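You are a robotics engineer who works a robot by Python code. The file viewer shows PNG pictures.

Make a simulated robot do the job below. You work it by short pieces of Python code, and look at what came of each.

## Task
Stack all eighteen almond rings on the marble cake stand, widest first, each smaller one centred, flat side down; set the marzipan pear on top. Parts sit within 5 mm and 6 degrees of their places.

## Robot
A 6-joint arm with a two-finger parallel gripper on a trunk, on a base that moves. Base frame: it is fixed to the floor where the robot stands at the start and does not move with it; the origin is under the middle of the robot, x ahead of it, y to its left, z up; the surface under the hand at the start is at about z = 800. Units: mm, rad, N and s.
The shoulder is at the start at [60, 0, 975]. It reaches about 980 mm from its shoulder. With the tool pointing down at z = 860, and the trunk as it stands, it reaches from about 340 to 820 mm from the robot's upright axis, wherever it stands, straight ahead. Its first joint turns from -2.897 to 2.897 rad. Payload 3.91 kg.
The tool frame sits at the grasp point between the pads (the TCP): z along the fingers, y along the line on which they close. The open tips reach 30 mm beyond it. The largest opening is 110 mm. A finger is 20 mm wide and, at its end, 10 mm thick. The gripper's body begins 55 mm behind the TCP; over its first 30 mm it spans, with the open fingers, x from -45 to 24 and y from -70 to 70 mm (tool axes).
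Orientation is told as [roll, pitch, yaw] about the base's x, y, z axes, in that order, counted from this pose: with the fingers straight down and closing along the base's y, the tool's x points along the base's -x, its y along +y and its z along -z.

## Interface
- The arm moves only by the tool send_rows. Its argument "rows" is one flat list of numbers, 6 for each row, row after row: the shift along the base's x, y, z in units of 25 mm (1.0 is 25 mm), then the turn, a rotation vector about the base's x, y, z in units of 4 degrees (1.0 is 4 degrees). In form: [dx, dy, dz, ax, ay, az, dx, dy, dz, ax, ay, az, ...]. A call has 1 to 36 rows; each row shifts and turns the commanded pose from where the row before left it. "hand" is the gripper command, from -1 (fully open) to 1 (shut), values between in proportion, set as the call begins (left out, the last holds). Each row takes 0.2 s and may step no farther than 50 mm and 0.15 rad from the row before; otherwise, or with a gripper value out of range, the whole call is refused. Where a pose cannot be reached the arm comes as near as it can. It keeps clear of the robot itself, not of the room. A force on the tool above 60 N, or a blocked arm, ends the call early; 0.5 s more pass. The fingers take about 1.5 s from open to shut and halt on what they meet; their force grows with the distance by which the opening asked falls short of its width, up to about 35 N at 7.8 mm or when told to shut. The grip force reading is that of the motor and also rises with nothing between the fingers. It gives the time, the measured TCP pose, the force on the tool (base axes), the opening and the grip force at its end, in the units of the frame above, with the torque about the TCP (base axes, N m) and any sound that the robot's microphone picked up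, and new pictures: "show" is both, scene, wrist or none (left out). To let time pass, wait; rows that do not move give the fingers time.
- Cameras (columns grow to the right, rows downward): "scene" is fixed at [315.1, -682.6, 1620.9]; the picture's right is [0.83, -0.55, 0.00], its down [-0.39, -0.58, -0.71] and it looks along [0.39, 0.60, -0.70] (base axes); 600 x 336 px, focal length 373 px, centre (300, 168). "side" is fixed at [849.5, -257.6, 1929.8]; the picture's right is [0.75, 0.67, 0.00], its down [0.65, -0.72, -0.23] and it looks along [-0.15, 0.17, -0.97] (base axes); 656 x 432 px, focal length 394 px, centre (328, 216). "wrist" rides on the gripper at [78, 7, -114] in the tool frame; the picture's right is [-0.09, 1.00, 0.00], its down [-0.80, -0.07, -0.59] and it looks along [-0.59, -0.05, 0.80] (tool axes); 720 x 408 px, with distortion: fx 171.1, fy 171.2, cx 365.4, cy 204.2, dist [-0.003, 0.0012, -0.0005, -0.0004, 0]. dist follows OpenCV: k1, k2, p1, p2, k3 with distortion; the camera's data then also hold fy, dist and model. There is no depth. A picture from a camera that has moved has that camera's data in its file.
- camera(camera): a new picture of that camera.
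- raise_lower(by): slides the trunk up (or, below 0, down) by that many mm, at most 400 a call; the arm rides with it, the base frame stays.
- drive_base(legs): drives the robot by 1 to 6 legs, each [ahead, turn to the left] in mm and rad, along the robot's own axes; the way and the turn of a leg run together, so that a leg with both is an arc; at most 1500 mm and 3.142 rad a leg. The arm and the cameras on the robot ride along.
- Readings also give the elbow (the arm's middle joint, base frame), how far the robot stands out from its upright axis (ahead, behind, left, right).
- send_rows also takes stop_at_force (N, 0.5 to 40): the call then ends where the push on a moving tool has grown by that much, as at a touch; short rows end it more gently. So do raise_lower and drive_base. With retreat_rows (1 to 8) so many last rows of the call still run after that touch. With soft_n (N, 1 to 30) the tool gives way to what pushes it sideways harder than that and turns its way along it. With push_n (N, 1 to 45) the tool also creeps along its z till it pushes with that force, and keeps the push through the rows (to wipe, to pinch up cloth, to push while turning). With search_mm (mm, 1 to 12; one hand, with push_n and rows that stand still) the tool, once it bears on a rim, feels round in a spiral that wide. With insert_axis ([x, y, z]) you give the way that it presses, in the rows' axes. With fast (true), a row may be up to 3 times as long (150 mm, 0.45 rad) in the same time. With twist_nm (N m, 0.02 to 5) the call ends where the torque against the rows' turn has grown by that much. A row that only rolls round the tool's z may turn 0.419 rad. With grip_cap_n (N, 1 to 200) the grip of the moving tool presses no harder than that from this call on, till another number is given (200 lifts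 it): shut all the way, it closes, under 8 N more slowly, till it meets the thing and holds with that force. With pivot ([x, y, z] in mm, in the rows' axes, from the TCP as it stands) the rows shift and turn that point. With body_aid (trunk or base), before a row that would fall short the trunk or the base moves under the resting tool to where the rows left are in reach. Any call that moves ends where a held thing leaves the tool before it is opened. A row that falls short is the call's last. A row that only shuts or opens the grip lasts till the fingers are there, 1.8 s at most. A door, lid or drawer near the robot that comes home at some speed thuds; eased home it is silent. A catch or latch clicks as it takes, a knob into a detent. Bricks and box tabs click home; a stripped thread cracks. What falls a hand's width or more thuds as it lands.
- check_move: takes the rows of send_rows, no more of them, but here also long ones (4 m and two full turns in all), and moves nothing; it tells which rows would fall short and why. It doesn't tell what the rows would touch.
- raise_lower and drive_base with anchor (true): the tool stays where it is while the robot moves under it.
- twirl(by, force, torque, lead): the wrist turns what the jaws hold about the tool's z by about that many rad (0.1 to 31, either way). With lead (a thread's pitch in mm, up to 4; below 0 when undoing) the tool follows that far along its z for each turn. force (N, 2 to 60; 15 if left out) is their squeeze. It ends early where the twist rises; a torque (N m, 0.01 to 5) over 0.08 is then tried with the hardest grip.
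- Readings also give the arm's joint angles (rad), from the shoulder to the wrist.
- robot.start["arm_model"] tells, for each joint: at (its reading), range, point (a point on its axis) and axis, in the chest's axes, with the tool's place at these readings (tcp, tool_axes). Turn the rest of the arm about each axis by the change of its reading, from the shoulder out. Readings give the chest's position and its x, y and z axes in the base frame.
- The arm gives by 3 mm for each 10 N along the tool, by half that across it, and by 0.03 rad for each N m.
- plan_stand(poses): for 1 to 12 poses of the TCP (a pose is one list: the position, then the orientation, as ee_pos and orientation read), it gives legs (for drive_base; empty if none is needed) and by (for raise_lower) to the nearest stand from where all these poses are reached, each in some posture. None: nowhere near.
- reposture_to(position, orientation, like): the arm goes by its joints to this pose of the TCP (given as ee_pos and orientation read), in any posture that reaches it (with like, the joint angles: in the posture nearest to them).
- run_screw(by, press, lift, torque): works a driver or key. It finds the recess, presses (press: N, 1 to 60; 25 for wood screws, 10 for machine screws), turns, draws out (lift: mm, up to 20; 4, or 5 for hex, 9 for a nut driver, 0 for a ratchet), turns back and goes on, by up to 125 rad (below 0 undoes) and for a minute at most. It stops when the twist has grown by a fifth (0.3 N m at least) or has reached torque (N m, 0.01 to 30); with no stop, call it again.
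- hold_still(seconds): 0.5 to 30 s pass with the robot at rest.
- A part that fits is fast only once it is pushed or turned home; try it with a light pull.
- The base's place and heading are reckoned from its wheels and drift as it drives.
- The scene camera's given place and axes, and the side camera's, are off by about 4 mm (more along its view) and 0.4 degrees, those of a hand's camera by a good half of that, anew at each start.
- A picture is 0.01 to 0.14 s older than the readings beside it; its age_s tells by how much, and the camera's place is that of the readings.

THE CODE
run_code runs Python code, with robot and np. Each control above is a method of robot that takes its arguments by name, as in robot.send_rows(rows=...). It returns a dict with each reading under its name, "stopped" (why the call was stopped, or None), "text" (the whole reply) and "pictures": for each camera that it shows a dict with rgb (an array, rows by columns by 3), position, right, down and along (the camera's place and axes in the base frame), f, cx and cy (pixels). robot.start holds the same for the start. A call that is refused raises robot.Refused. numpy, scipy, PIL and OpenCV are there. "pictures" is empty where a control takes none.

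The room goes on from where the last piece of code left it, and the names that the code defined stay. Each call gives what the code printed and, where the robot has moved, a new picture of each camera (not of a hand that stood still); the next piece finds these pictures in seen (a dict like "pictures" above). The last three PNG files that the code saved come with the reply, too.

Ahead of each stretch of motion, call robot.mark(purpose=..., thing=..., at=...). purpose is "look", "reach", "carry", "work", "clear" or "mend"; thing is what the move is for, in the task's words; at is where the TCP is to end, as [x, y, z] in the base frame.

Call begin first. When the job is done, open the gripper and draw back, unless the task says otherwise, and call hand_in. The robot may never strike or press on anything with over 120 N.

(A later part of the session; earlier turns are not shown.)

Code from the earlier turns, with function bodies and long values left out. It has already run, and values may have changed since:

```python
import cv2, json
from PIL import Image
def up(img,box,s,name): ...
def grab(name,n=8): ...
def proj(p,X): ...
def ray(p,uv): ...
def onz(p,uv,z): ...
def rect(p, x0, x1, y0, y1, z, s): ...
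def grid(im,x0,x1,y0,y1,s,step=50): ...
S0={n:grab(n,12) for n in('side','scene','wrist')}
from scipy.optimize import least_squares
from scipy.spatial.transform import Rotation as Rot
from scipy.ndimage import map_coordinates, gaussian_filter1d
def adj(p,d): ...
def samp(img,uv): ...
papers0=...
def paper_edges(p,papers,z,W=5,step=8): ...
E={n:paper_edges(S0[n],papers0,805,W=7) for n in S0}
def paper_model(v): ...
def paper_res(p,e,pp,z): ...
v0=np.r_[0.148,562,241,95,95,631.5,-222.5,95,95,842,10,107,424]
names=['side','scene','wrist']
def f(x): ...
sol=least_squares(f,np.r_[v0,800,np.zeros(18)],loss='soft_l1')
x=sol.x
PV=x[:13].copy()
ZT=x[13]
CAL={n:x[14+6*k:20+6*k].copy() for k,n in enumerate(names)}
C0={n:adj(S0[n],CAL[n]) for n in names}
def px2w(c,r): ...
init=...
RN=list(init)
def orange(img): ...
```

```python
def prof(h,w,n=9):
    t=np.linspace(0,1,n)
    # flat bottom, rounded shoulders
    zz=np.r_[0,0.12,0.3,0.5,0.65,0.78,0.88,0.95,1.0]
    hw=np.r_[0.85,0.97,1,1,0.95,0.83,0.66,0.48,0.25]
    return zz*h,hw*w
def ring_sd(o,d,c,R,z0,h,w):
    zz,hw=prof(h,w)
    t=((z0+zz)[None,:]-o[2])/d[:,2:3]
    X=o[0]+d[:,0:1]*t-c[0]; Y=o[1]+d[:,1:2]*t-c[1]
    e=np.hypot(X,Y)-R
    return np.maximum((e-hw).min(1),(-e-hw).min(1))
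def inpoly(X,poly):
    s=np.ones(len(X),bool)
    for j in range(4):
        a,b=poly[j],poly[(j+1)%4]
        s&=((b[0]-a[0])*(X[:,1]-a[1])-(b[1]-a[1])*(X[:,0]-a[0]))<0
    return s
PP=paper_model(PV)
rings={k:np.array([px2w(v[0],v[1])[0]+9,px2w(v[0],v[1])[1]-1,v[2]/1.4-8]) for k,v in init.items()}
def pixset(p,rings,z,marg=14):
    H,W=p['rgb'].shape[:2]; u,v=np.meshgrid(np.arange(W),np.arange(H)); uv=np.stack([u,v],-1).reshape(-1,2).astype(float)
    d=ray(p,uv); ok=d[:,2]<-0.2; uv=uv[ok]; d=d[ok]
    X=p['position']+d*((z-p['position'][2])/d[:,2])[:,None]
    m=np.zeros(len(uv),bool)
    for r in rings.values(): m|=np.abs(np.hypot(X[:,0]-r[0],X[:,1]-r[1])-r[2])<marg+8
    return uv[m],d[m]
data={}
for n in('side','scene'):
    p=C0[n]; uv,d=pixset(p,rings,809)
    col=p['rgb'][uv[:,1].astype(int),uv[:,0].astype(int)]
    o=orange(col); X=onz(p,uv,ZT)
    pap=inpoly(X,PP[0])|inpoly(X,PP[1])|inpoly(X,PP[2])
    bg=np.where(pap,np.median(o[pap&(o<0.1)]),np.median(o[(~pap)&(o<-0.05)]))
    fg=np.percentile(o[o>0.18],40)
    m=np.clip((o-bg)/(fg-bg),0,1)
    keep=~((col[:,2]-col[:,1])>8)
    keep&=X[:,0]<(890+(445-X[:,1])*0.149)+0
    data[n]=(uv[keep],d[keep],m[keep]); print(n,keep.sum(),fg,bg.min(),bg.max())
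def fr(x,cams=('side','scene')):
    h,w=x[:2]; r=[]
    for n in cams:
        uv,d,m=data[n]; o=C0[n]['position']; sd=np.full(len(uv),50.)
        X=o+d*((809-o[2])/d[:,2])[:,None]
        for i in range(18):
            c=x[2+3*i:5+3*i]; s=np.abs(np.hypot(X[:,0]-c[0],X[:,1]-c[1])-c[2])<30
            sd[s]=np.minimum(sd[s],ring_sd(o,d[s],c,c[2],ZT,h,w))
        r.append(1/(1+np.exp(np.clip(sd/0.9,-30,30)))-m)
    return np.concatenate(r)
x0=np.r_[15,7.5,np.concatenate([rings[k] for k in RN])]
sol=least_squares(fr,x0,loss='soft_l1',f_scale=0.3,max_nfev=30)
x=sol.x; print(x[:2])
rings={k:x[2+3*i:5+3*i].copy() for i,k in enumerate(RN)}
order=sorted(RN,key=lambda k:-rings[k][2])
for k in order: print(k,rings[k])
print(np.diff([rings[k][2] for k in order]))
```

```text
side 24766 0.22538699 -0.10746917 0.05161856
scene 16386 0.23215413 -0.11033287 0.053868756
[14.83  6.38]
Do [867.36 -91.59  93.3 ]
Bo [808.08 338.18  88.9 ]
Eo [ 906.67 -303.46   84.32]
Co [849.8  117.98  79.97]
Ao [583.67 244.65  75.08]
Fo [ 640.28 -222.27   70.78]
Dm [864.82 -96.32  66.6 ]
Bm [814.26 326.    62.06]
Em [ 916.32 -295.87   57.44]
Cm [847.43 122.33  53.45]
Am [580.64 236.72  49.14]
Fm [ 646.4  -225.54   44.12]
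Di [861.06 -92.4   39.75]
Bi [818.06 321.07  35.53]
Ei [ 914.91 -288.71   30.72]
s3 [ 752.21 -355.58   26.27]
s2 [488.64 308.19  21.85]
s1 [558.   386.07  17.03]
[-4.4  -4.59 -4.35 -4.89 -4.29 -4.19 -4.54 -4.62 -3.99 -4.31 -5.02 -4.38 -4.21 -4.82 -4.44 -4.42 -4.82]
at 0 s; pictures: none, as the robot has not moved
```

```python
def circle_edges(p,c,R,z,test,W=6,n=120,sign=1,chan=None):
    img=p['rgb'].astype(np.float32); out=[]
    for a in np.linspace(0,2*np.pi,n,endpoint=False):
        e=np.array([np.cos(a),np.sin(a),0]); X=np.r_[c[:2],z]+R*e
        if (X-p['position'])@p['along']<20: continue
        u=proj(p,X); tg=proj(p,X+np.array([-e[1],e[0],0]))-u; tg/=np.linalg.norm(tg); nn=np.array([-tg[1],tg[0]])
        if nn@(proj(p,X-e)-u)<0: nn=-nn
        if not(W+2<u[0]<img.shape[1]-W-2 and W+2<u[1]<img.shape[0]-W-2): continue
        s=np.arange(-W-2.5,W+2.51,.25); pr=samp(img,u+s[:,None]*nn)
        g=np.gradient(gaussian_filter1d(pr.mean(1) if chan is None else chan(pr),2))*sign; k=10+np.argmax(g[10:-10])
        if not test(pr[k-10],pr[k+10]): continue
        w=np.clip(g[k-6:k+7],0,None)**2; s0=(s[k-6:k+7]*w).sum()/w.sum()
        out.append((a,*(u+s0*nn)))
    return np.array(out)
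tst=lambda o,q:(o[1]-o[0]>10 and abs(o[1]-o[2])<12 and q[0]>95 and abs(q[0]-q[2])<16)
SE={n:circle_edges(C0[n],np.array([622,-2]),108,830,tst) for n in names}
def fs(x):
    r=[]
    for n in names:
        p=C0[n]; e=SE[n]; tow=p['position'][:2]-x[:2]; 
        near=(np.cos(e[:,0])*tow[0]+np.sin(e[:,0])*tow[1])>x[2]
        X=np.where(near[:,None],onz(p,e[:,1:],x[3]-x[4]),onz(p,e[:,1:],x[3]))
        r.append(np.hypot(X[:,0]-x[0],X[:,1]-x[1])-x[2])
    return np.concatenate(r)
s=least_squares(fs,[622,-2,108,830,5],loss='soft_l1'); print({n:len(SE[n]) for n in SE},s.x,np.std(s.fun))
STAND=s.x.copy()
up(S0['scene']['rgb'].astype(np.uint8),(210,150,310,225),12,'a.png')
print('chest',onz(C0['side'],np.array([[258,45],[262,58],[200,122],[187,122]]),815))
print('base',onz(C0['side'],np.array([[292,143],[235,202]]),250))
a=np.hstack([cv2.resize(S0['side']['rgb'][265:293,210:238],(560,560),interpolation=cv2.INTER_CUBIC),cv2.resize(S0['scene']['rgb'][281:309,309:337],(560,560),interpolation=cv2.INTER_CUBIC),cv2.resize(S0['wrist']['rgb'][164:192,183:211],(560,560),interpolation=cv2.INTER_CUBIC)])
Image.fromarray(np.clip(a,0,255).astype(np.uint8)).save('b.png')
up(S0['side']['rgb'].astype(np.uint8),(100,0,360,220),5,'c.png')
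poses=[[911,-9,835,0,0,-0.45],[778,421,835,0,0,0.3],[853,-368,835,0,0,-0.6],[916,-353,835,0,0,0],[915,-289,835,0,0,0],[489,308,835,0,0,0],[620,90,865,0,0,0],[620,-3,1180,0,0,0],[580,-385,840,0,0,0]]
print(robot.plan_stand(poses=poses)['text'])
```

```text
{'side': 120, 'scene': 99, 'wrist': 81} [625.25 -10.45 107.85 830.77   8.71] 1.777366947628427
chest [[ 137.58  210.47  815.  ]
 [ 180.04  184.93  815.  ]
 [ 193.6  -101.66  815.  ]
 [ 164.16 -128.16  815.  ]]
base [[ 246.52  186.75  250.  ]
 [ 250.15 -184.4   250.  ]]
legs: [[0.0, -0.244], [309.2, 0.0], [0.0, 0.244]]
by: 100.0
at 0 s; pictures: scene, wrist, side, a.png, b.png, c.png
```

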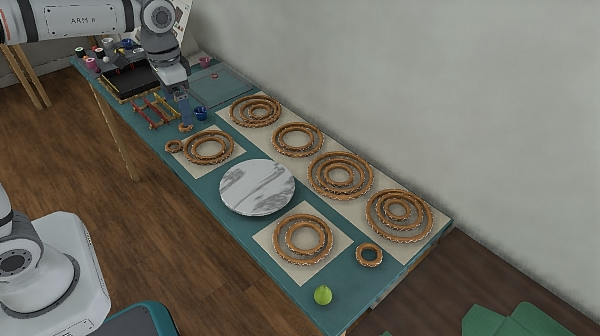

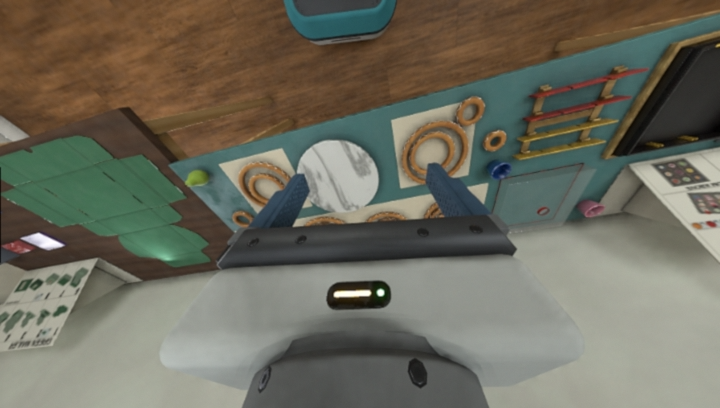

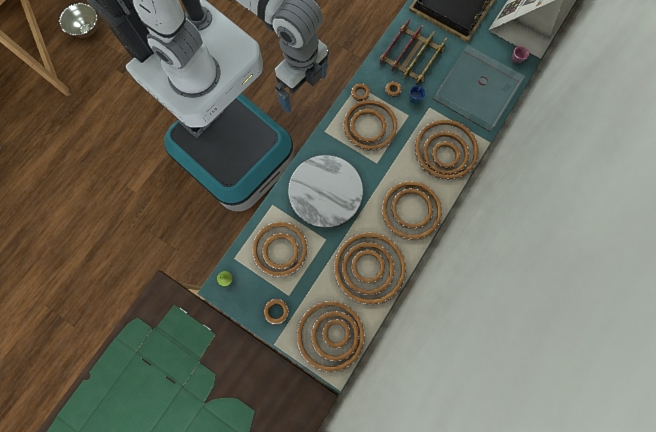

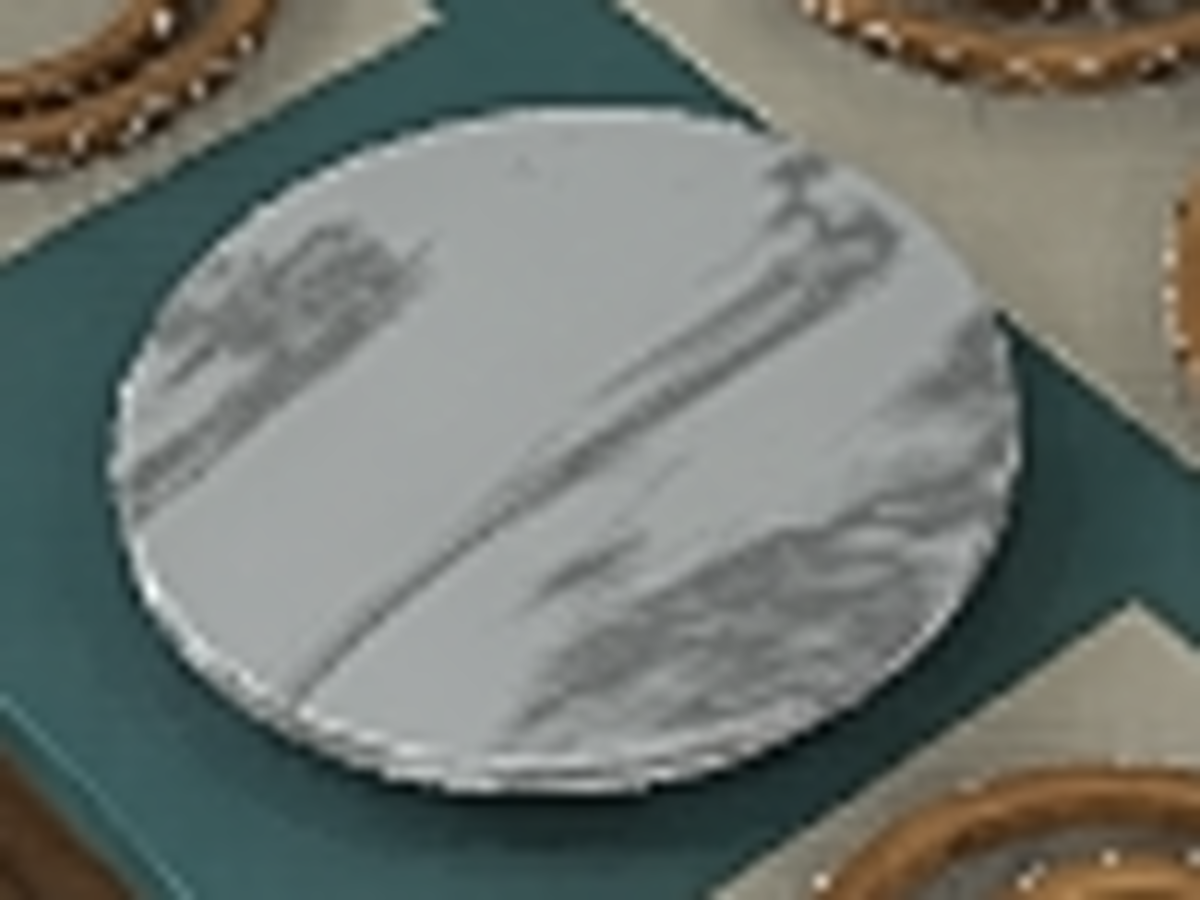

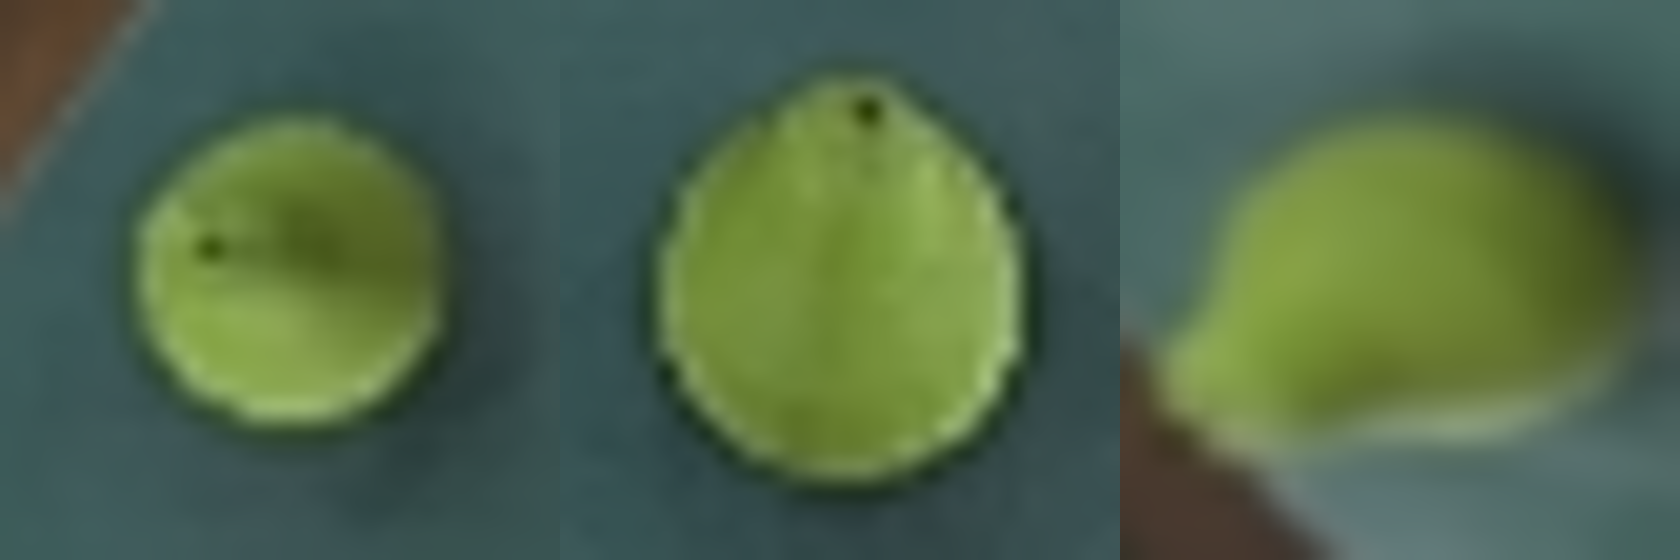

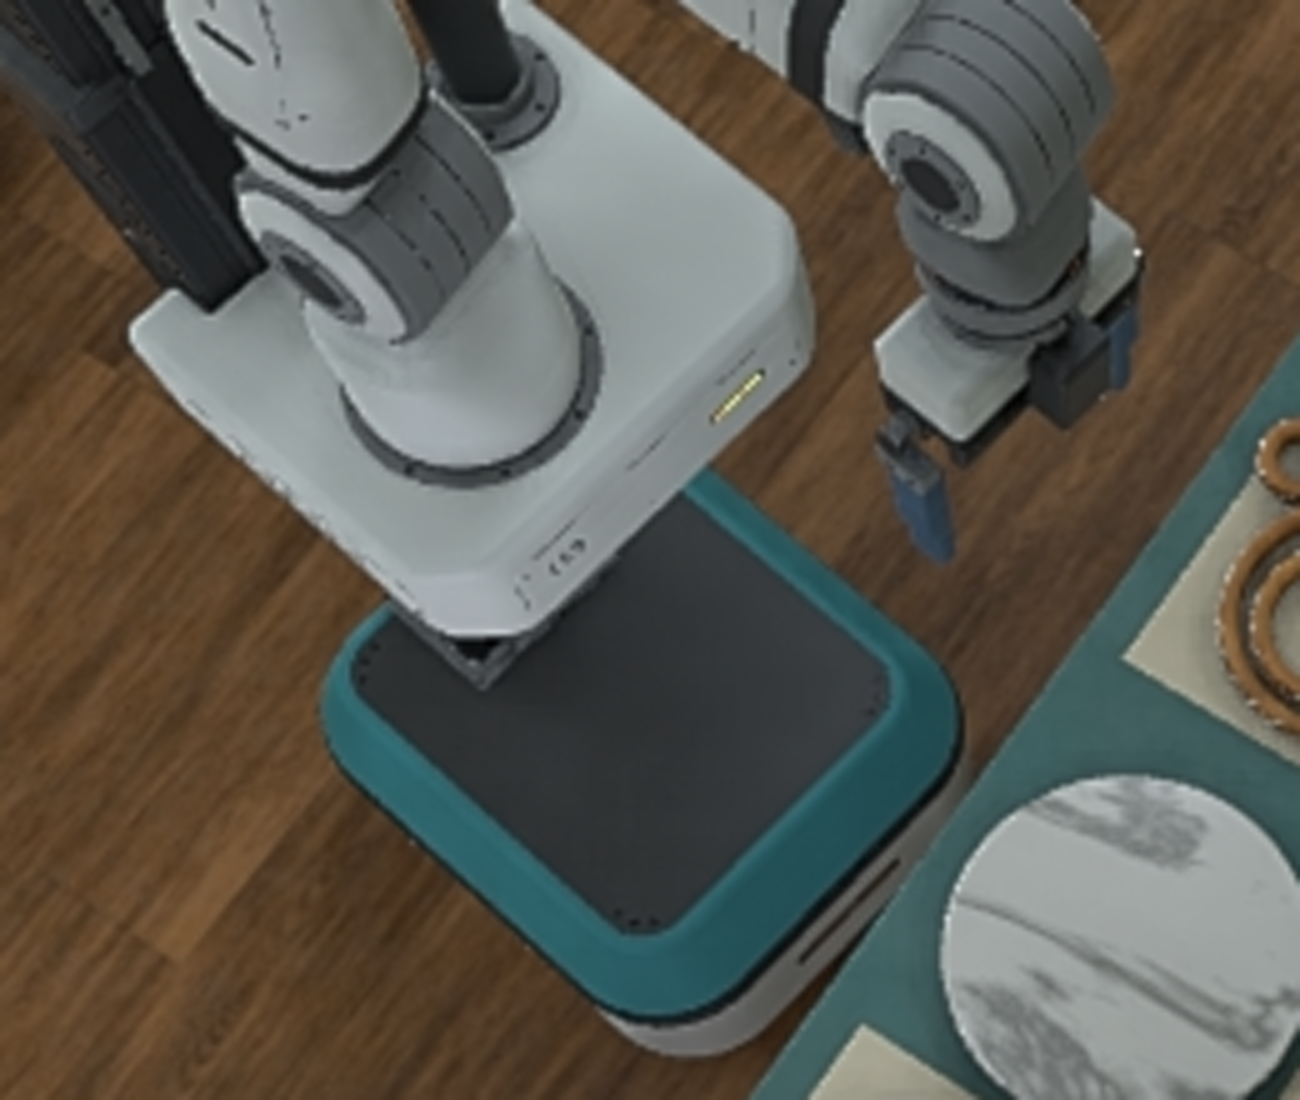

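```python
def gam(im,g=0.6): return (255*np.clip(im/255.,0,1)**g).astype(np.uint8)
up(gam(S0['side']['rgb']),(280,250,480,432),6,'a.png')
up(gam(S0['scene']['rgb']),(400,170,600,336),6,'b.png')
up(gam(S0['side']['rgb']),(430,0,620,180),6,'c.png')
```

```text
at 0 s; pictures: a.png, b.png, c.png
```

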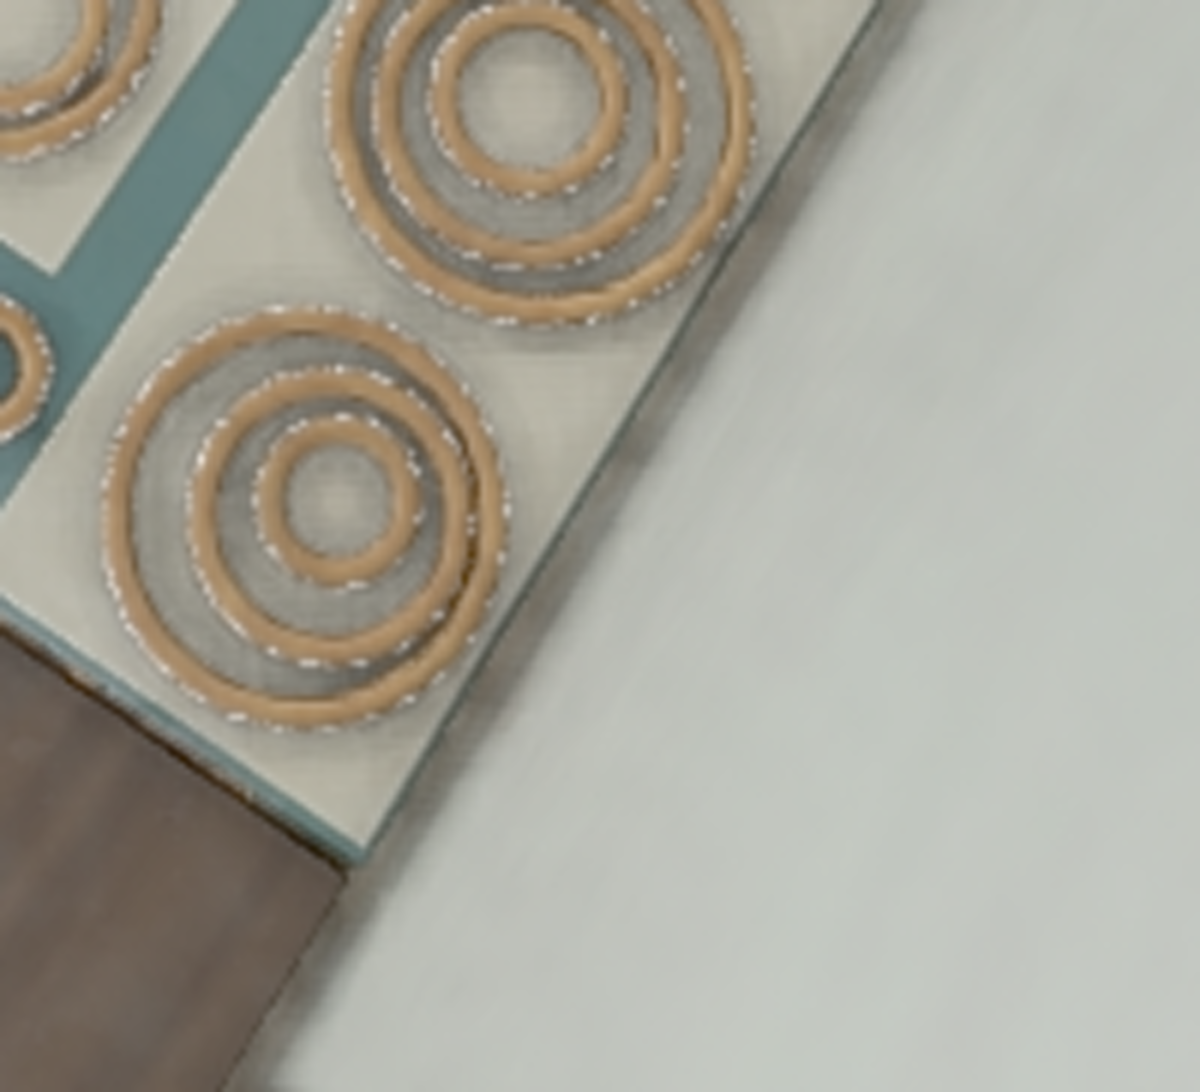

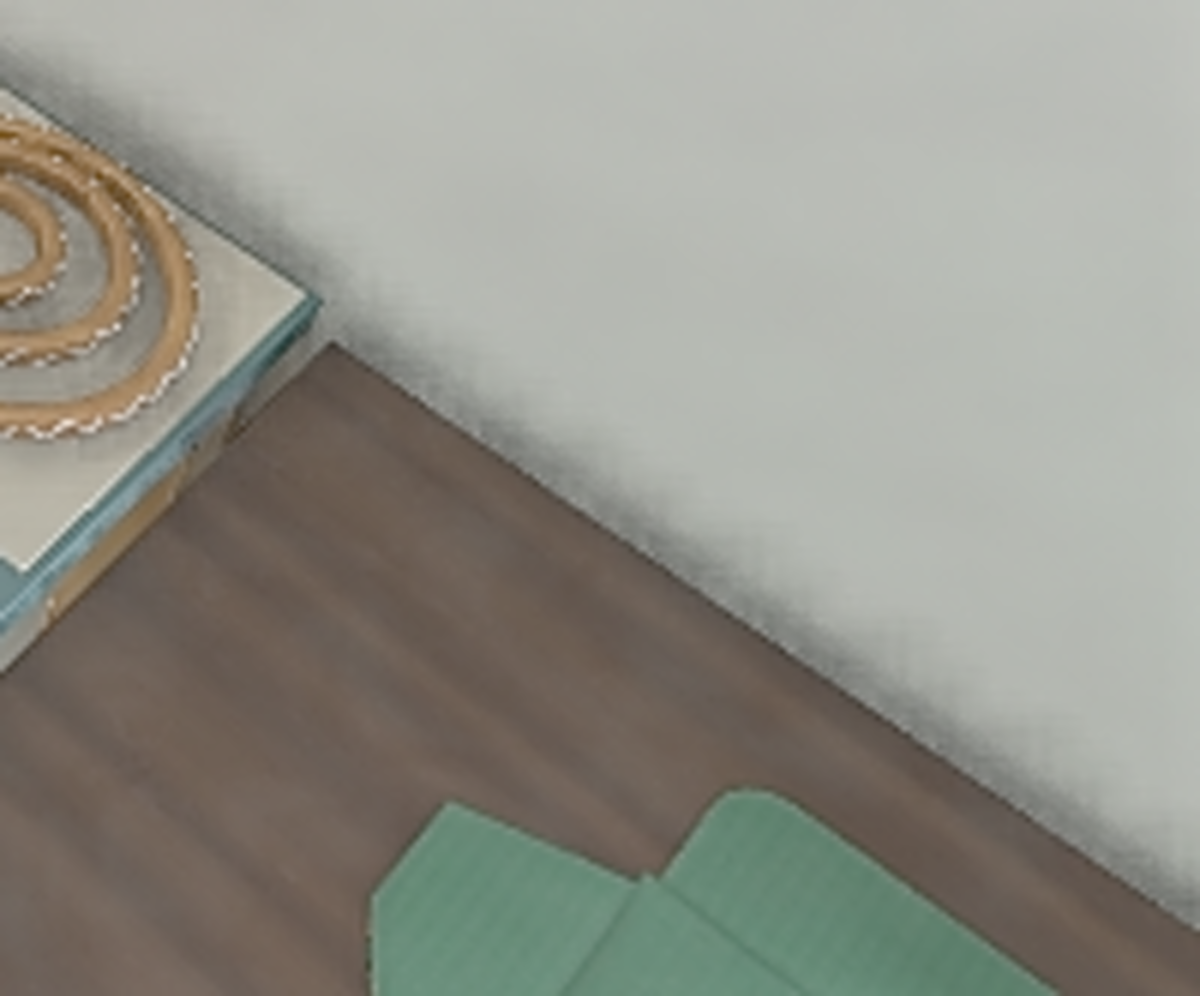

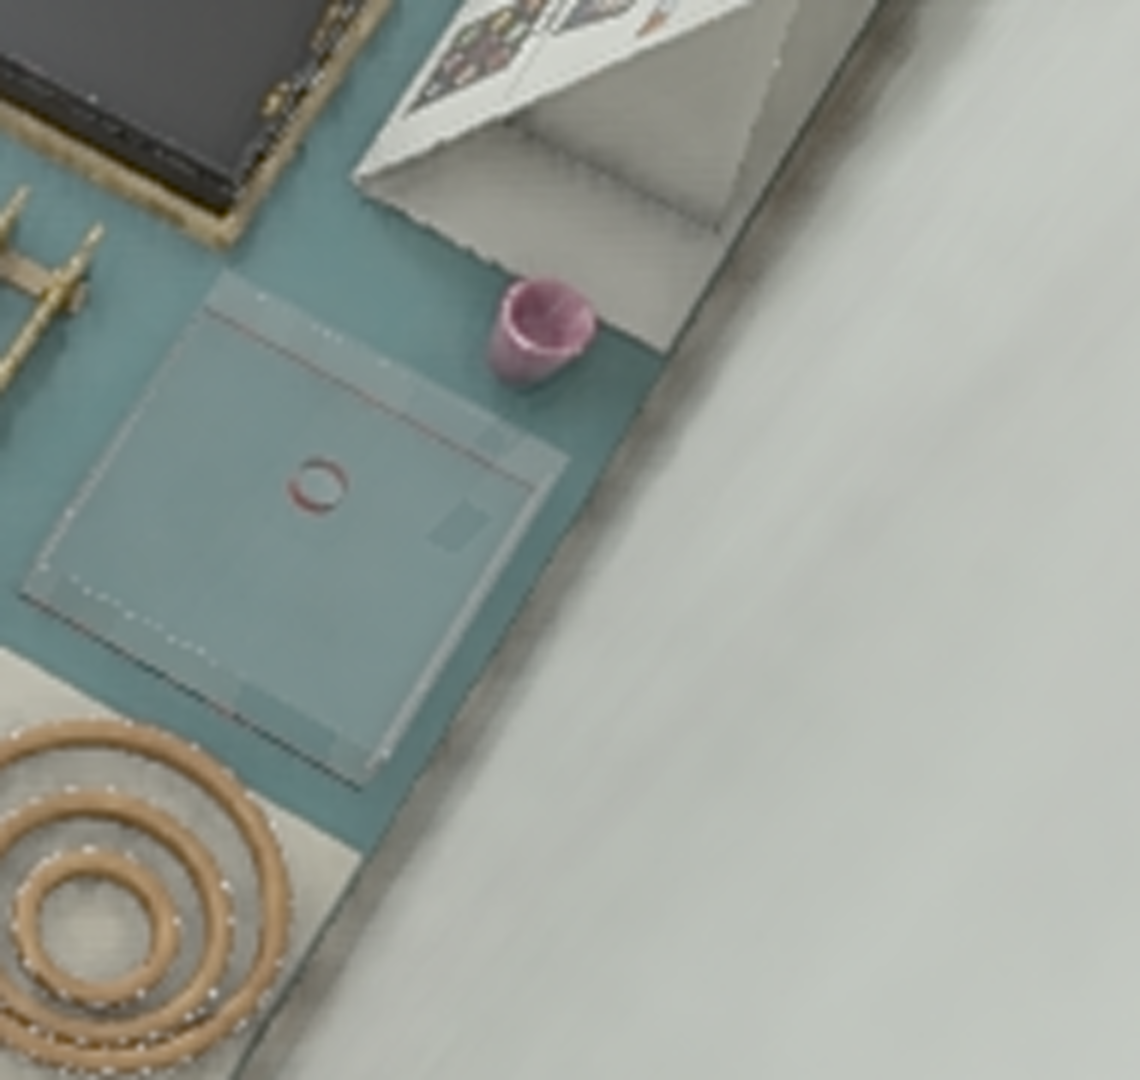

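```python
AM=robot.start['arm_model']
def fk(q,chest):
    R=np.eye(3); t=np.zeros(3); pts=[]
    for i in range(7):
        a=np.array(AM['axis'][i],float); p=np.array(AM['point'][i],float)
        pts.append(R@p+t+chest)
        if np.linalg.norm(a)<.5: continue
        Ri=Rot.from_rotvec(a/np.linalg.norm(a)*(q[i]-AM['at'][i])).as_matrix()
        t=t+R@(p-Ri@p); R=R@Ri
    return R@np.array(AM['tcp'])+t+chest,R@np.array(AM['tool_axes']).T,np.array(pts)
R0=np.diag([-1.,1,-1])
def Rtool(rpy): return Rot.from_euler('xyz',rpy).as_matrix()@R0
lo,hi=np.array(AM['range']).T; idx=[0,1,3,4,5,6]
def ik(pos,rpy,chest,q0=None):
    q=np.array(AM['at'] if q0 is None else q0,float); Rt=Rtool(rpy)
    def g(v):
        q[idx]=v; p,R,_=fk(q,chest); return np.r_[p-pos,300*Rot.from_matrix(R@Rt.T).as_rotvec()]
    s=least_squares(g,q[idx],bounds=(lo[idx],hi[idx])); q[idx]=s.x
    return q.copy(),np.linalg.norm(s.fun)
PHI={'Do':80,'Bo':100,'Eo':-110,'Co':-72,'Ao':80,'Fo':148,'Dm':-65,'Bm':115,'Em':-85,'Cm':98,'Am':-90,'Fm':-90}
ch=np.array([215.6,0.8,976])
for k in order:
    r=rings[k]
    if k in PHI:
        a=np.radians(PHI[k]); p=np.r_[r[:2]+r[2]*np.array([np.cos(a),np.sin(a)]),833]; yaw=a-np.sign(a)*np.pi/2
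    else: p=np.r_[r[:2],833]; yaw=0
    q,e=ik(p,[0,0,yaw],ch); print(k,p,round(yaw,2),q,round(e,1),fk(q,ch)[2][3])
for p in([625,83,862],[625,-100,862],[625,-10,1000],[625,-10,1200],[585,-385,840]):
    q,e=ik(np.array(p,float),[0,0,0],ch); print(p,q,round(e,1))
print(onz(C0['side'],np.array([[275,70],[292,88],[328,50],[319,40],[313,85]]),1225))
```

```text
Do [883.56   0.3  833.  ] -0.17 [ 0.    0.74  0.    1.52 -0.    0.88  0.17] 0.0 [ 574.38    0.46 1244.62]
Bo [792.64 425.73 833.  ] 0.17 [-0.69  0.89  0.    1.23 -0.    1.02  0.51] 0.0 [ 533.75  212.9  1199.14]
Eo [ 877.83 -382.69  833.  ] -0.35 [ 0.57  1.02  0.    0.97 -0.    1.15 -0.22] 0.0 [ 579.58 -192.91 1153.38]
Co [874.52  41.92 833.  ] 0.31 [-0.07  0.73  0.    1.55 -0.    0.86 -0.25] 0.0 [ 569.32   20.89 1249.42]
Ao [596.71 318.59 833.  ] -0.17 [-0.78  0.45  0.    2.08 -0.    0.61  0.95] 0.0 [ 423.95  147.57 1319.43]
Fo [ 580.25 -184.76  833.  ] 1.01 [ 0.55  0.29  0.    2.37 -0.    0.48 -1.56] 0.0 [ 404.98  -78.16 1348.2 ]
Dm [ 892.96 -156.68  833.  ] 0.44 [ 0.25  0.81  0.    1.39 -0.    0.94 -0.69] 0.0 [ 581.32  -77.29 1224.72]
Bm [788.03 382.24 833.  ] 0.44 [-0.64  0.81  0.    1.38 -0.    0.95  0.2 ] 0.0 [ 529.52  189.76 1223.49]
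Em [ 921.32 -353.09  833.  ] 0.09 [ 0.5   1.1   0.    0.8  -0.    1.24 -0.59] 0.0 [ 603.65 -179.12 1122.25]
Cm [839.99 175.27 833.  ] 0.14 [-0.3   0.71  0.    1.59 -0.    0.85  0.16] 0.0 [ 551.65   86.06 1255.23]
Am [580.64 187.58 833.  ] 0.0 [-0.55  0.29  0.    2.36 -0.    0.48  0.55] 0.0 [ 405.41   80.23 1347.95]
Fm [ 646.4  -269.67  833.  ] 0.0 [ 0.63  0.46  0.    2.06 -0.    0.62 -0.63] 0.0 [ 447.52 -124.77 1316.82]
Di [861.06 -92.4  833.  ] 0 [ 0.16  0.71  0.    1.58 -0.    0.85 -0.16] 0.0 [ 562.09  -44.91 1253.98]
Bi [818.06 321.07 833.  ] 0 [-0.53  0.79  0.    1.42 -0.    0.93  0.53] 0.0 [ 543.79  159.08 1229.88]
Ei [ 914.91 -288.71  833.  ] 0 [ 0.43  0.98  0.    1.05 -0.    1.11 -0.42] 0.0 [ 597.3  -145.   1167.43]
s3 [ 752.21 -355.58  833.  ] 0 [ 0.64  0.72  0.    1.57 -0.    0.85 -0.64] 0.0 [ 508.92 -173.82 1252.62]
s2 [488.64 308.19 833.  ] 0 [-0.96  0.32  0.    2.32 -0.    0.5   0.96] 0.0 [ 368.02  134.12 1343.69]
s1 [558.   386.07 833.  ] 0 [-0.94  0.5   0.    2.   -0.    0.65  0.94] 0.0 [ 407.94  181.31 1309.76]
[625, 83, 862] [-0.23  0.23  0.    2.34 -0.    0.57  0.23] 0.0
[625, -100, 862] [ 0.28  0.24  0.    2.33 -0.    0.58 -0.28] 0.0
[625, -10, 1000] [ 0.03 -0.04  0.    2.2  -0.    0.99 -0.03] 0.0
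[625, -10, 1200] [ 0.03 -0.15  0.    1.75 -0.    1.54 -0.03] 0.0
[585, -385, 840] [ 0.89  0.51  0.    1.94 -0.    0.69 -0.89] 0.0
[[ 464.97   18.09 1225.  ]
 [ 517.39   11.55 1225.  ]
 [ 513.18  122.97 1225.  ]
 [ 484.09  128.   1225.  ]
 [ 543.73   44.19 1225.  ]]
at 0 s; pictures: none, as the robot has not moved
```

```python
W=[]   # wrist views: (picture, reading)
W.append((S0['wrist'],robot.start))
robot.mark(purpose='reach',thing='widest almond ring',at=[699,75,1123])
r=robot.drive_base(legs=[[215,0]]); print(r['text']); last=r
pw=grab('wrist',10); W.append((pw,r))
print({k:v for k,v in pw.items() if k!='rgb'})
Image.fromarray(grid(rect(pw,450,1000,-450,450,802,1.6),450,1000,-450,450,1.6)).save('a.png')
```

```text
time: 2.1
ee_pos: [699.7, 76.5, 1122.3]
orientation: [0.0, 0.0, 0.0]
contact_force: [0.5, 0.5, 0.1]
moment: [0.0, 0.0, 0.03]
opening: 110.1
grip_force: 0.0
joint angles: [-0.175, 0.059, 0.0, 1.735, 0.0, 1.347, 0.175]
elbow: [334.2, 8.9, 1371.8]
trunk travel left (down, up): [-400.0, 210.0]
robot x, y, heading: [213.0, -1.5, -0.001]
stands out: [529.0, 260.0, 263.0, 263.0]
chest position: [214.0, -0.0, 975.2]
chest axes: [[1.0, 0.0006, -0.0003], [-0.0006, 1.0, 0.0], [0.0003, 0.0, 1.0]]
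{'position': array([ 622.3,   82.3, 1234.5]), 'right': array([0.09, 1.  , 0.  ]), 'down': array([ 0.8 , -0.07,  0.59]), 'along': array([ 0.59, -0.05, -0.8 ]), 'f': 171.1, 'cx': 365.4, 'cy': 204.2, 'fy': 171.2, 'dist': array([-0.,  0., -0., -0.,  0.]), 'model': 'radial', 'age_s': 0.025, 'sd': 6.310692310333252}
at 2 s; pictures: scene, wrist, side, a.png
```

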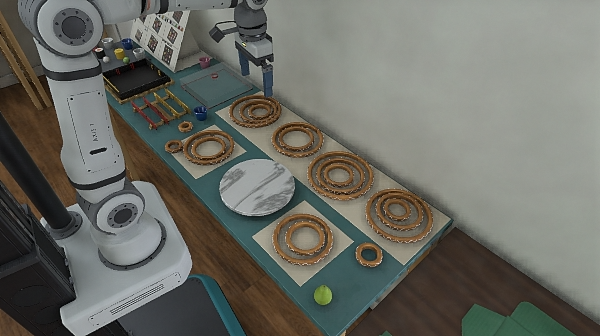

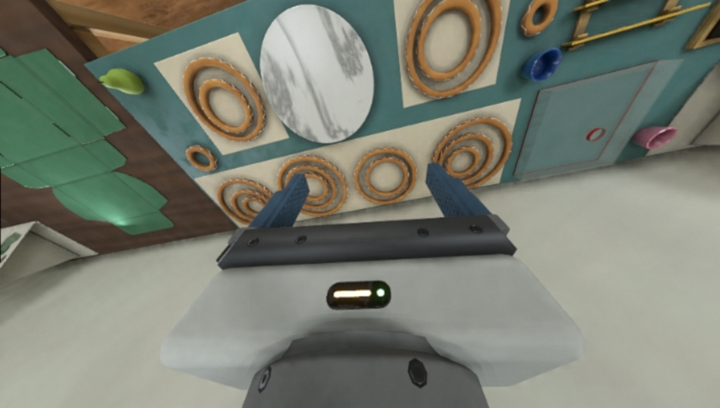

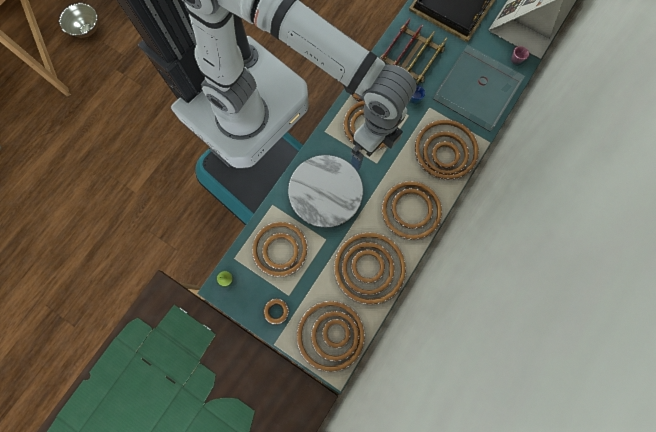

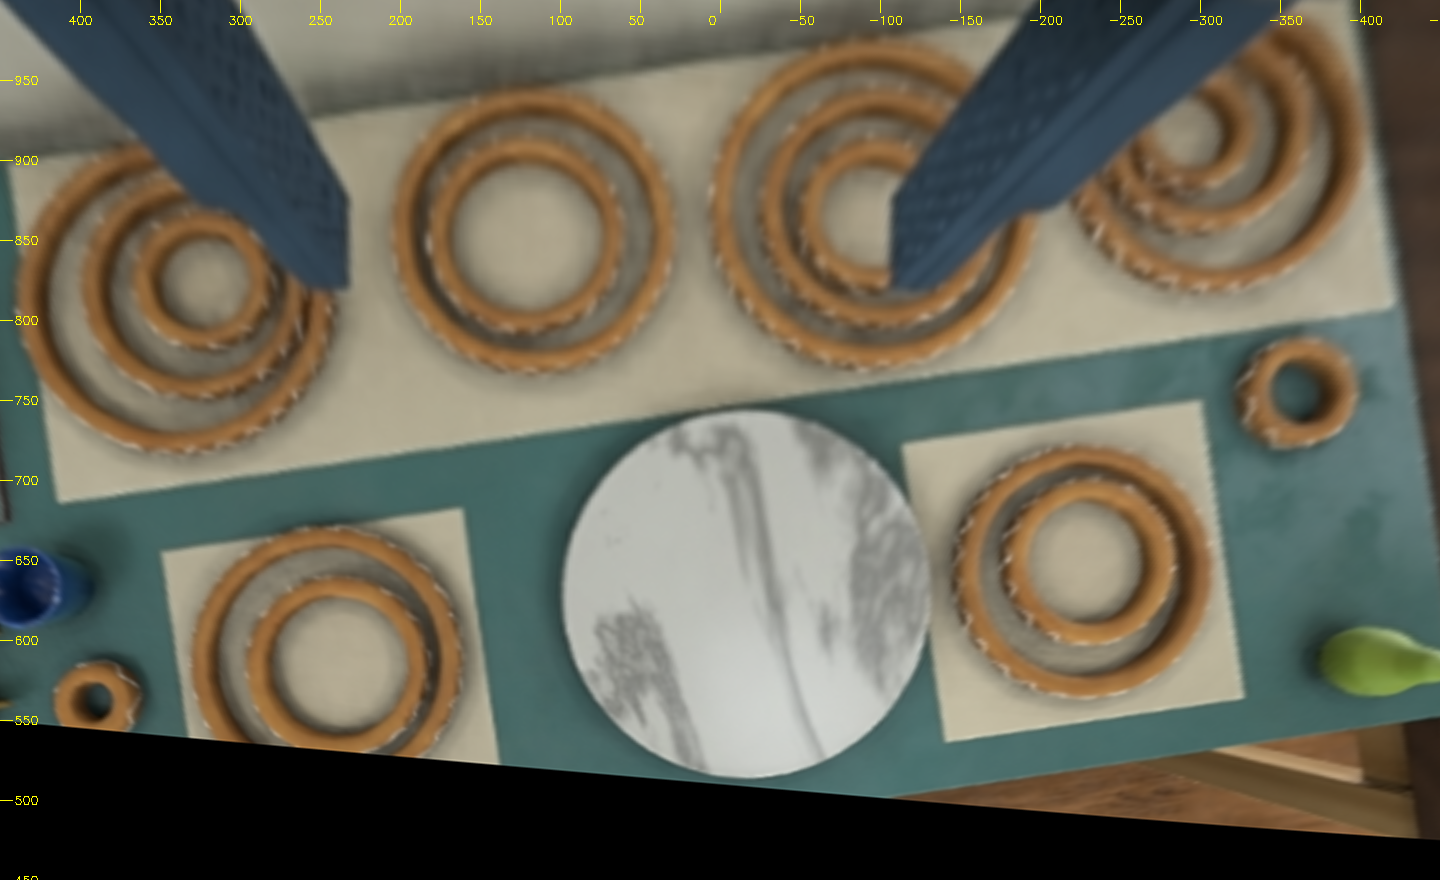

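```python
np.set_printoptions(precision=2,suppress=True,linewidth=170)
def toolpose(r): return np.array(r['ee_pos'],float),Rtool(r['orientation'])
for p,r in W:
    t,R=toolpose(r); print(r['orientation'],R.T@(p['position']-t),[np.round(R.T@p[k],4).tolist() for k in('right','down','along')])
def wadj(p,d):
    # correction in the camera's own axes (rides with the hand)
    q=dict(p); M=np.stack([p['right'],p['down'],p['along']],1); U,_,Vt=np.linalg.svd(M); M=U@Vt
    q['position']=p['position']+M@d[:3]; M=M@Rot.from_rotvec(np.radians(d[3:6])).as_matrix()
    q['right'],q['down'],q['along']=M.T
    return q
PV[9:13]=[0,0,0,0]
e=PP[2]; a3=e[3]; b3=e[2]; ex=np.array([np.cos(PV[0]),np.sin(PV[0])])
PV[9:13]=[*((a3+b3)/2+ex*106),106,np.linalg.norm(a3-b3)/2]; PP=paper_model(PV); print(PP)
WE=[paper_edges(wadj(p,np.zeros(6)),PP,ZT,W=6) for p,r in W]
WS=[circle_edges(p,STAND,108,830,tst,W=6) for p,r in W]
for n in('side','scene'):
    E[n]=paper_edges(C0[n],PP,ZT,W=5); SE[n]=circle_edges(C0[n],STAND,108,828,tst,W=5)
def stand_res(p,e,x):
    tow=p['position'][:2]-x[:2]
    near=(np.cos(e[:,0])*tow[0]+np.sin(e[:,0])*tow[1])>x[2]
    X=np.where(near[:,None],onz(p,e[:,1:],x[3]-x[4]),onz(p,e[:,1:],x[3]))
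    dist=np.linalg.norm(X-p['position'],axis=1)
    return (np.hypot(X[:,0]-x[0],X[:,1]-x[1])-x[2])*p['f']/dist
def f(x):
    pp=paper_model(x[:13]); z=x[13]; r=[]; st=x[32:37]
    for k,n in enumerate(('side','scene')):
        d=x[14+6*k:20+6*k]; q=adj(S0[n],d)
        r+= [paper_res(q,E[n],pp,z)/0.4,stand_res(q,SE[n],st)/0.5,d[:3]/4,d[3:]/.4]
    d=x[26:32]; r+=[d[:3]/2,d[3:]/.25]
    for i,(p,_) in enumerate(W):
        dd=x[37+6*i:43+6*i]; q=adj(wadj(p,d),dd)
        r+=[paper_res(q,WE[i],pp,z)/0.4,stand_res(q,WS[i],st)/.5,dd[:3]/(np.array([3,3,.5]) if i==0 else .4),dd[3:]/(np.array([.05,.05,.3]) if i==0 else .05)]
    r.append([(z-800)/10,(x[11]-106)/5])
    return np.concatenate(r)
sol=least_squares(f,np.r_[PV,ZT,CAL['side'],CAL['scene'],np.zeros(6),STAND,np.zeros(12)],loss='soft_l1')
x=sol.x; sg=np.sqrt(np.diag(np.linalg.inv(sol.jac.T@sol.jac)))
print(x[:14]); print(x[14:32].reshape(3,6)); print('stand',x[32:37],sg[32:37]); print(x[37:].reshape(-1,6)); print(np.std(sol.fun),sg[13])
for k,n in enumerate(('side','scene')):
    rr=stand_res(adj(S0[n],x[14+6*k:20+6*k]),SE[n],x[32:37]); print(n,np.median(rr),np.std(rr))
for i,(p,_) in enumerate(W):
    rr=stand_res(adj(wadj(p,x[26:32]),x[37+6*i:43+6*i]),WS[i],x[32:37]); print(i,np.median(rr),np.std(rr))
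```

```text
[0.0, 0.0, 0.0] [  77.1    5.8 -112.5] [[-0.0877, 0.9961, -0.0013], [-0.8008, -0.0712, -0.5947], [-0.5925, -0.0511, 0.804]]
[0.0, 0.0, 0.0] [  77.4    5.8 -112.2] [[-0.087, 0.9962, -0.0011], [-0.8009, -0.0705, -0.5946], [-0.5924, -0.0509, 0.804]]
[[[ 651.22  350.76]
  [ 679.58  162.02]
  [ 491.21  133.72]
  [ 462.85  322.46]]

 [[ 720.85 -113.69]
  [ 749.2  -302.39]
  [ 560.87 -330.69]
  [ 532.52 -141.99]]

 [[ 890.47  447.59]
  [1016.82 -393.31]
  [ 807.17 -424.81]
  [ 680.82  416.09]]]
[   0.15  574.26  244.61   95.52   95.88  643.29 -221.77   95.38   95.68  851.95   12.38  106.    426.62  799.08]
[[ 1.28 -5.72 -4.1   0.26 -0.51 -0.21]
 [ 2.22 -3.06  0.3  -0.43 -0.3  -0.34]
 [ 1.84 -0.33 -1.29 -0.07  0.   -0.09]]
stand [628.07  -9.21 108.18 828.35   8.81] [2.11 2.81 0.58 3.45 0.71]
[[ 3.98  0.97 -0.37 -0.01 -0.01  0.  ]
 [-0.08  0.04  0.26  0.    0.01  0.  ]]
0.6803563957398494 3.573998121299916
side 0.009887820582720981 0.14408975082405998
scene 0.04431397047580105 0.2715703882596759
0 -0.016568686825774035 1.2131643125789364
1 0.005501851053531815 0.12019170648061805
at 2 s; pictures: none, as the robot has not moved
```

```python
PV=x[:13].copy(); PP=paper_model(PV); ZT=x[13]; CAL['side']=x[14:20].copy(); CAL['scene']=x[20:26].copy(); HE=x[26:32].copy(); STAND=x[32:37].copy()
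C0={n:adj(S0[n],CAL[n]) for n in('side','scene')}
for n in('side','scene'):
    uv,d,m=data[n]; data[n]=(uv,ray(C0[n],uv),m)
sol=least_squares(fr,np.r_[15,6.4,np.concatenate([rings[k] for k in RN])],loss='soft_l1',f_scale=0.3,max_nfev=20)
rings={k:sol.x[2+3*i:5+3*i].copy() for i,k in enumerate(RN)}; print(sol.x[:2],rings['Do'],rings['Dm'])
def hand(w): return float(np.clip(1-2*w/110.,-1,1))
def spline(pts,rad):
    # polyline with rounded corners, densely sampled
    pts=[np.array(p,float) for p in pts]; out=[pts[0]]
    for i in range(1,len(pts)-1):
        a,b,c=pts[i-1],pts[i],pts[i+1]; la,lc=np.linalg.norm(b-a),np.linalg.norm(c-b)
        rr=rad[i-1] if np.ndim(rad) else rad
        ra=min(rr,la*(0.8 if i==1 else .5)); rc=min(rr,lc*(0.8 if i==len(pts)-2 else .5))
        p0=b+(a-b)/la*ra; p2=b+(c-b)/lc*rc
        out+=list(np.linspace(out[-1],p0,12)[1:])
        for t in np.linspace(0,1,16)[1:]: out.append((1-t)**2*p0+2*t*(1-t)*b+t*t*p2)
    out+=list(np.linspace(out[-1],pts[-1],12)[1:])
    return np.array(out)
def plan(p0,R_0,pts,R_1,vmax=42,acc=12,rad=60,turn=(0.1,0.9),v0=None,v1=None):
    c=spline([p0]+list(pts),rad); s=np.r_[0,np.cumsum(np.linalg.norm(np.diff(c,axis=0),axis=1))]; L=s[-1]
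    rv=Rot.from_matrix(R_1@R_0.T).as_rotvec(); v0=acc*.6 if v0 is None else v0; v1=acc*.5 if v1 is None else v1
    for N in range(1,37):
        i=np.arange(N); v=np.minimum(vmax,np.minimum(v0+acc*i,v1+acc*(N-1-i)))
        if v.sum()<L and N<36: continue
        ss=np.r_[0,np.cumsum(v)]/v.sum()*L
        u=np.clip((ss/max(L,1e-9)-turn[0])/(turn[1]-turn[0]),0,1) if L>1e-6 else np.linspace(0,1,N+1)
        u=0.5*u+0.5*(3*u*u-2*u**3)
        if np.max(np.diff(u))*np.linalg.norm(rv)<0.14: break
    P=np.stack([np.interp(ss,s,c[:,k]) for k in range(3)],1)
    rows=np.hstack([np.diff(P,axis=0)/25,np.diff(u)[:,None]*np.degrees(rv)/4])
    return rows,P
CMD={'p':np.array(last['ee_pos'],float),'R':Rtool(last['orientation'])}
def short(r): return 't %.1f pos %s ori %s F %s M %s open %.1f grip %.1f stop %s %s'%(r['time'],r['ee_pos'],r['orientation'],r['contact_force'],r['moment'],r['opening'],r['grip_force'],r['stopped'],[ (k,r[k]) for k in r if 'sound' in k or 'heard' in k])
def move(pts,rpy,pre=0,post=0,check=False,kw={},**pk):
    global last
    R1=Rtool(rpy) if np.ndim(rpy)==1 else rpy
    rows,P=plan(CMD['p'],CMD['R'],pts,R1,**pk)
    rows=np.vstack([np.zeros((pre,6)),rows,np.zeros((post,6))])
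    if check:
        print(len(rows),robot.check_move(rows=rows.ravel().tolist())['text']); return P
    r=robot.send_rows(rows=rows.ravel().tolist(),**kw); last=r
    if r['stopped']: CMD['p']=np.array(r['ee_pos'],float); CMD['R']=R1
    else: CMD['p']=np.array(pts[-1],float); CMD['R']=R1
    print(len(rows),'rows',short(r),'err',np.array(r['ee_pos'])-np.array(pts[-1])); return r
def gpose(k,phi=None):
    a=np.radians(PHI[k] if phi is None else phi); c=rings[k]
    return c[:2]+c[2]*np.array([np.cos(a),np.sin(a)]),a-np.sign(a)*np.pi/2
g,yaw=gpose('Do'); print(g,yaw)
pts=[[g[0],g[1],960],[g[0],g[1],872]]
move(pts,[0,0,yaw],check=True,rad=90)
robot.mark(purpose='reach',thing='almond ring 1 (widest)',at=[g[0],g[1],833])
r=move(pts,[0,0,yaw],rad=90,kw=dict(hand=hand(23)))
print(r['text'])
pw=grab('wrist',10); W.append((pw,r))
up(pw['rgb'].astype(np.uint8),(160,30,560,260),4,'a.png')
```

```text
[14.82  6.4 ] [870.66 -91.22  93.58] [868.08 -95.98  66.8 ]
[886.91   0.94] -0.17453292519943298
12 every row is in reach
12 rows t 5.0 pos [886.0, 1.2, 870.4] ori [-0.002, 0.004, -0.172] F [-0.3, 0.1, 0.3] M [0.02, 0.0, 0.0] open 22.9 grip 0.0 stop None [] err [-0.91  0.26 -1.6 ]
time: 5.0
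ee_pos: [886.0, 1.2, 870.4]
orientation: [-0.002, 0.004, -0.172]
contact_force: [-0.3, 0.1, 0.3]
moment: [0.02, 0.0, 0.0]
opening: 22.9
grip_force: 0.0
joint angles: [0.0, 0.7, 0.0, 1.478, 0.0, 0.967, 0.173]
elbow: [561.8, 0.0, 1255.3]
joints allow a turn about the tool's z of: [2.793, -3.142]
trunk travel left (down, up): [-400.0, 210.0]
robot x, y, heading: [213.0, -1.5, -0.001]
stands out: [719.0, 260.0, 263.0, 263.0]
chest position: [213.8, -0.0, 975.2]
chest axes: [[1.0, 0.0007, -0.0002], [-0.0007, 1.0, 0.0], [0.0002, 0.0, 1.0]]
at 5 s; pictures: scene, wrist, side, a.png
```

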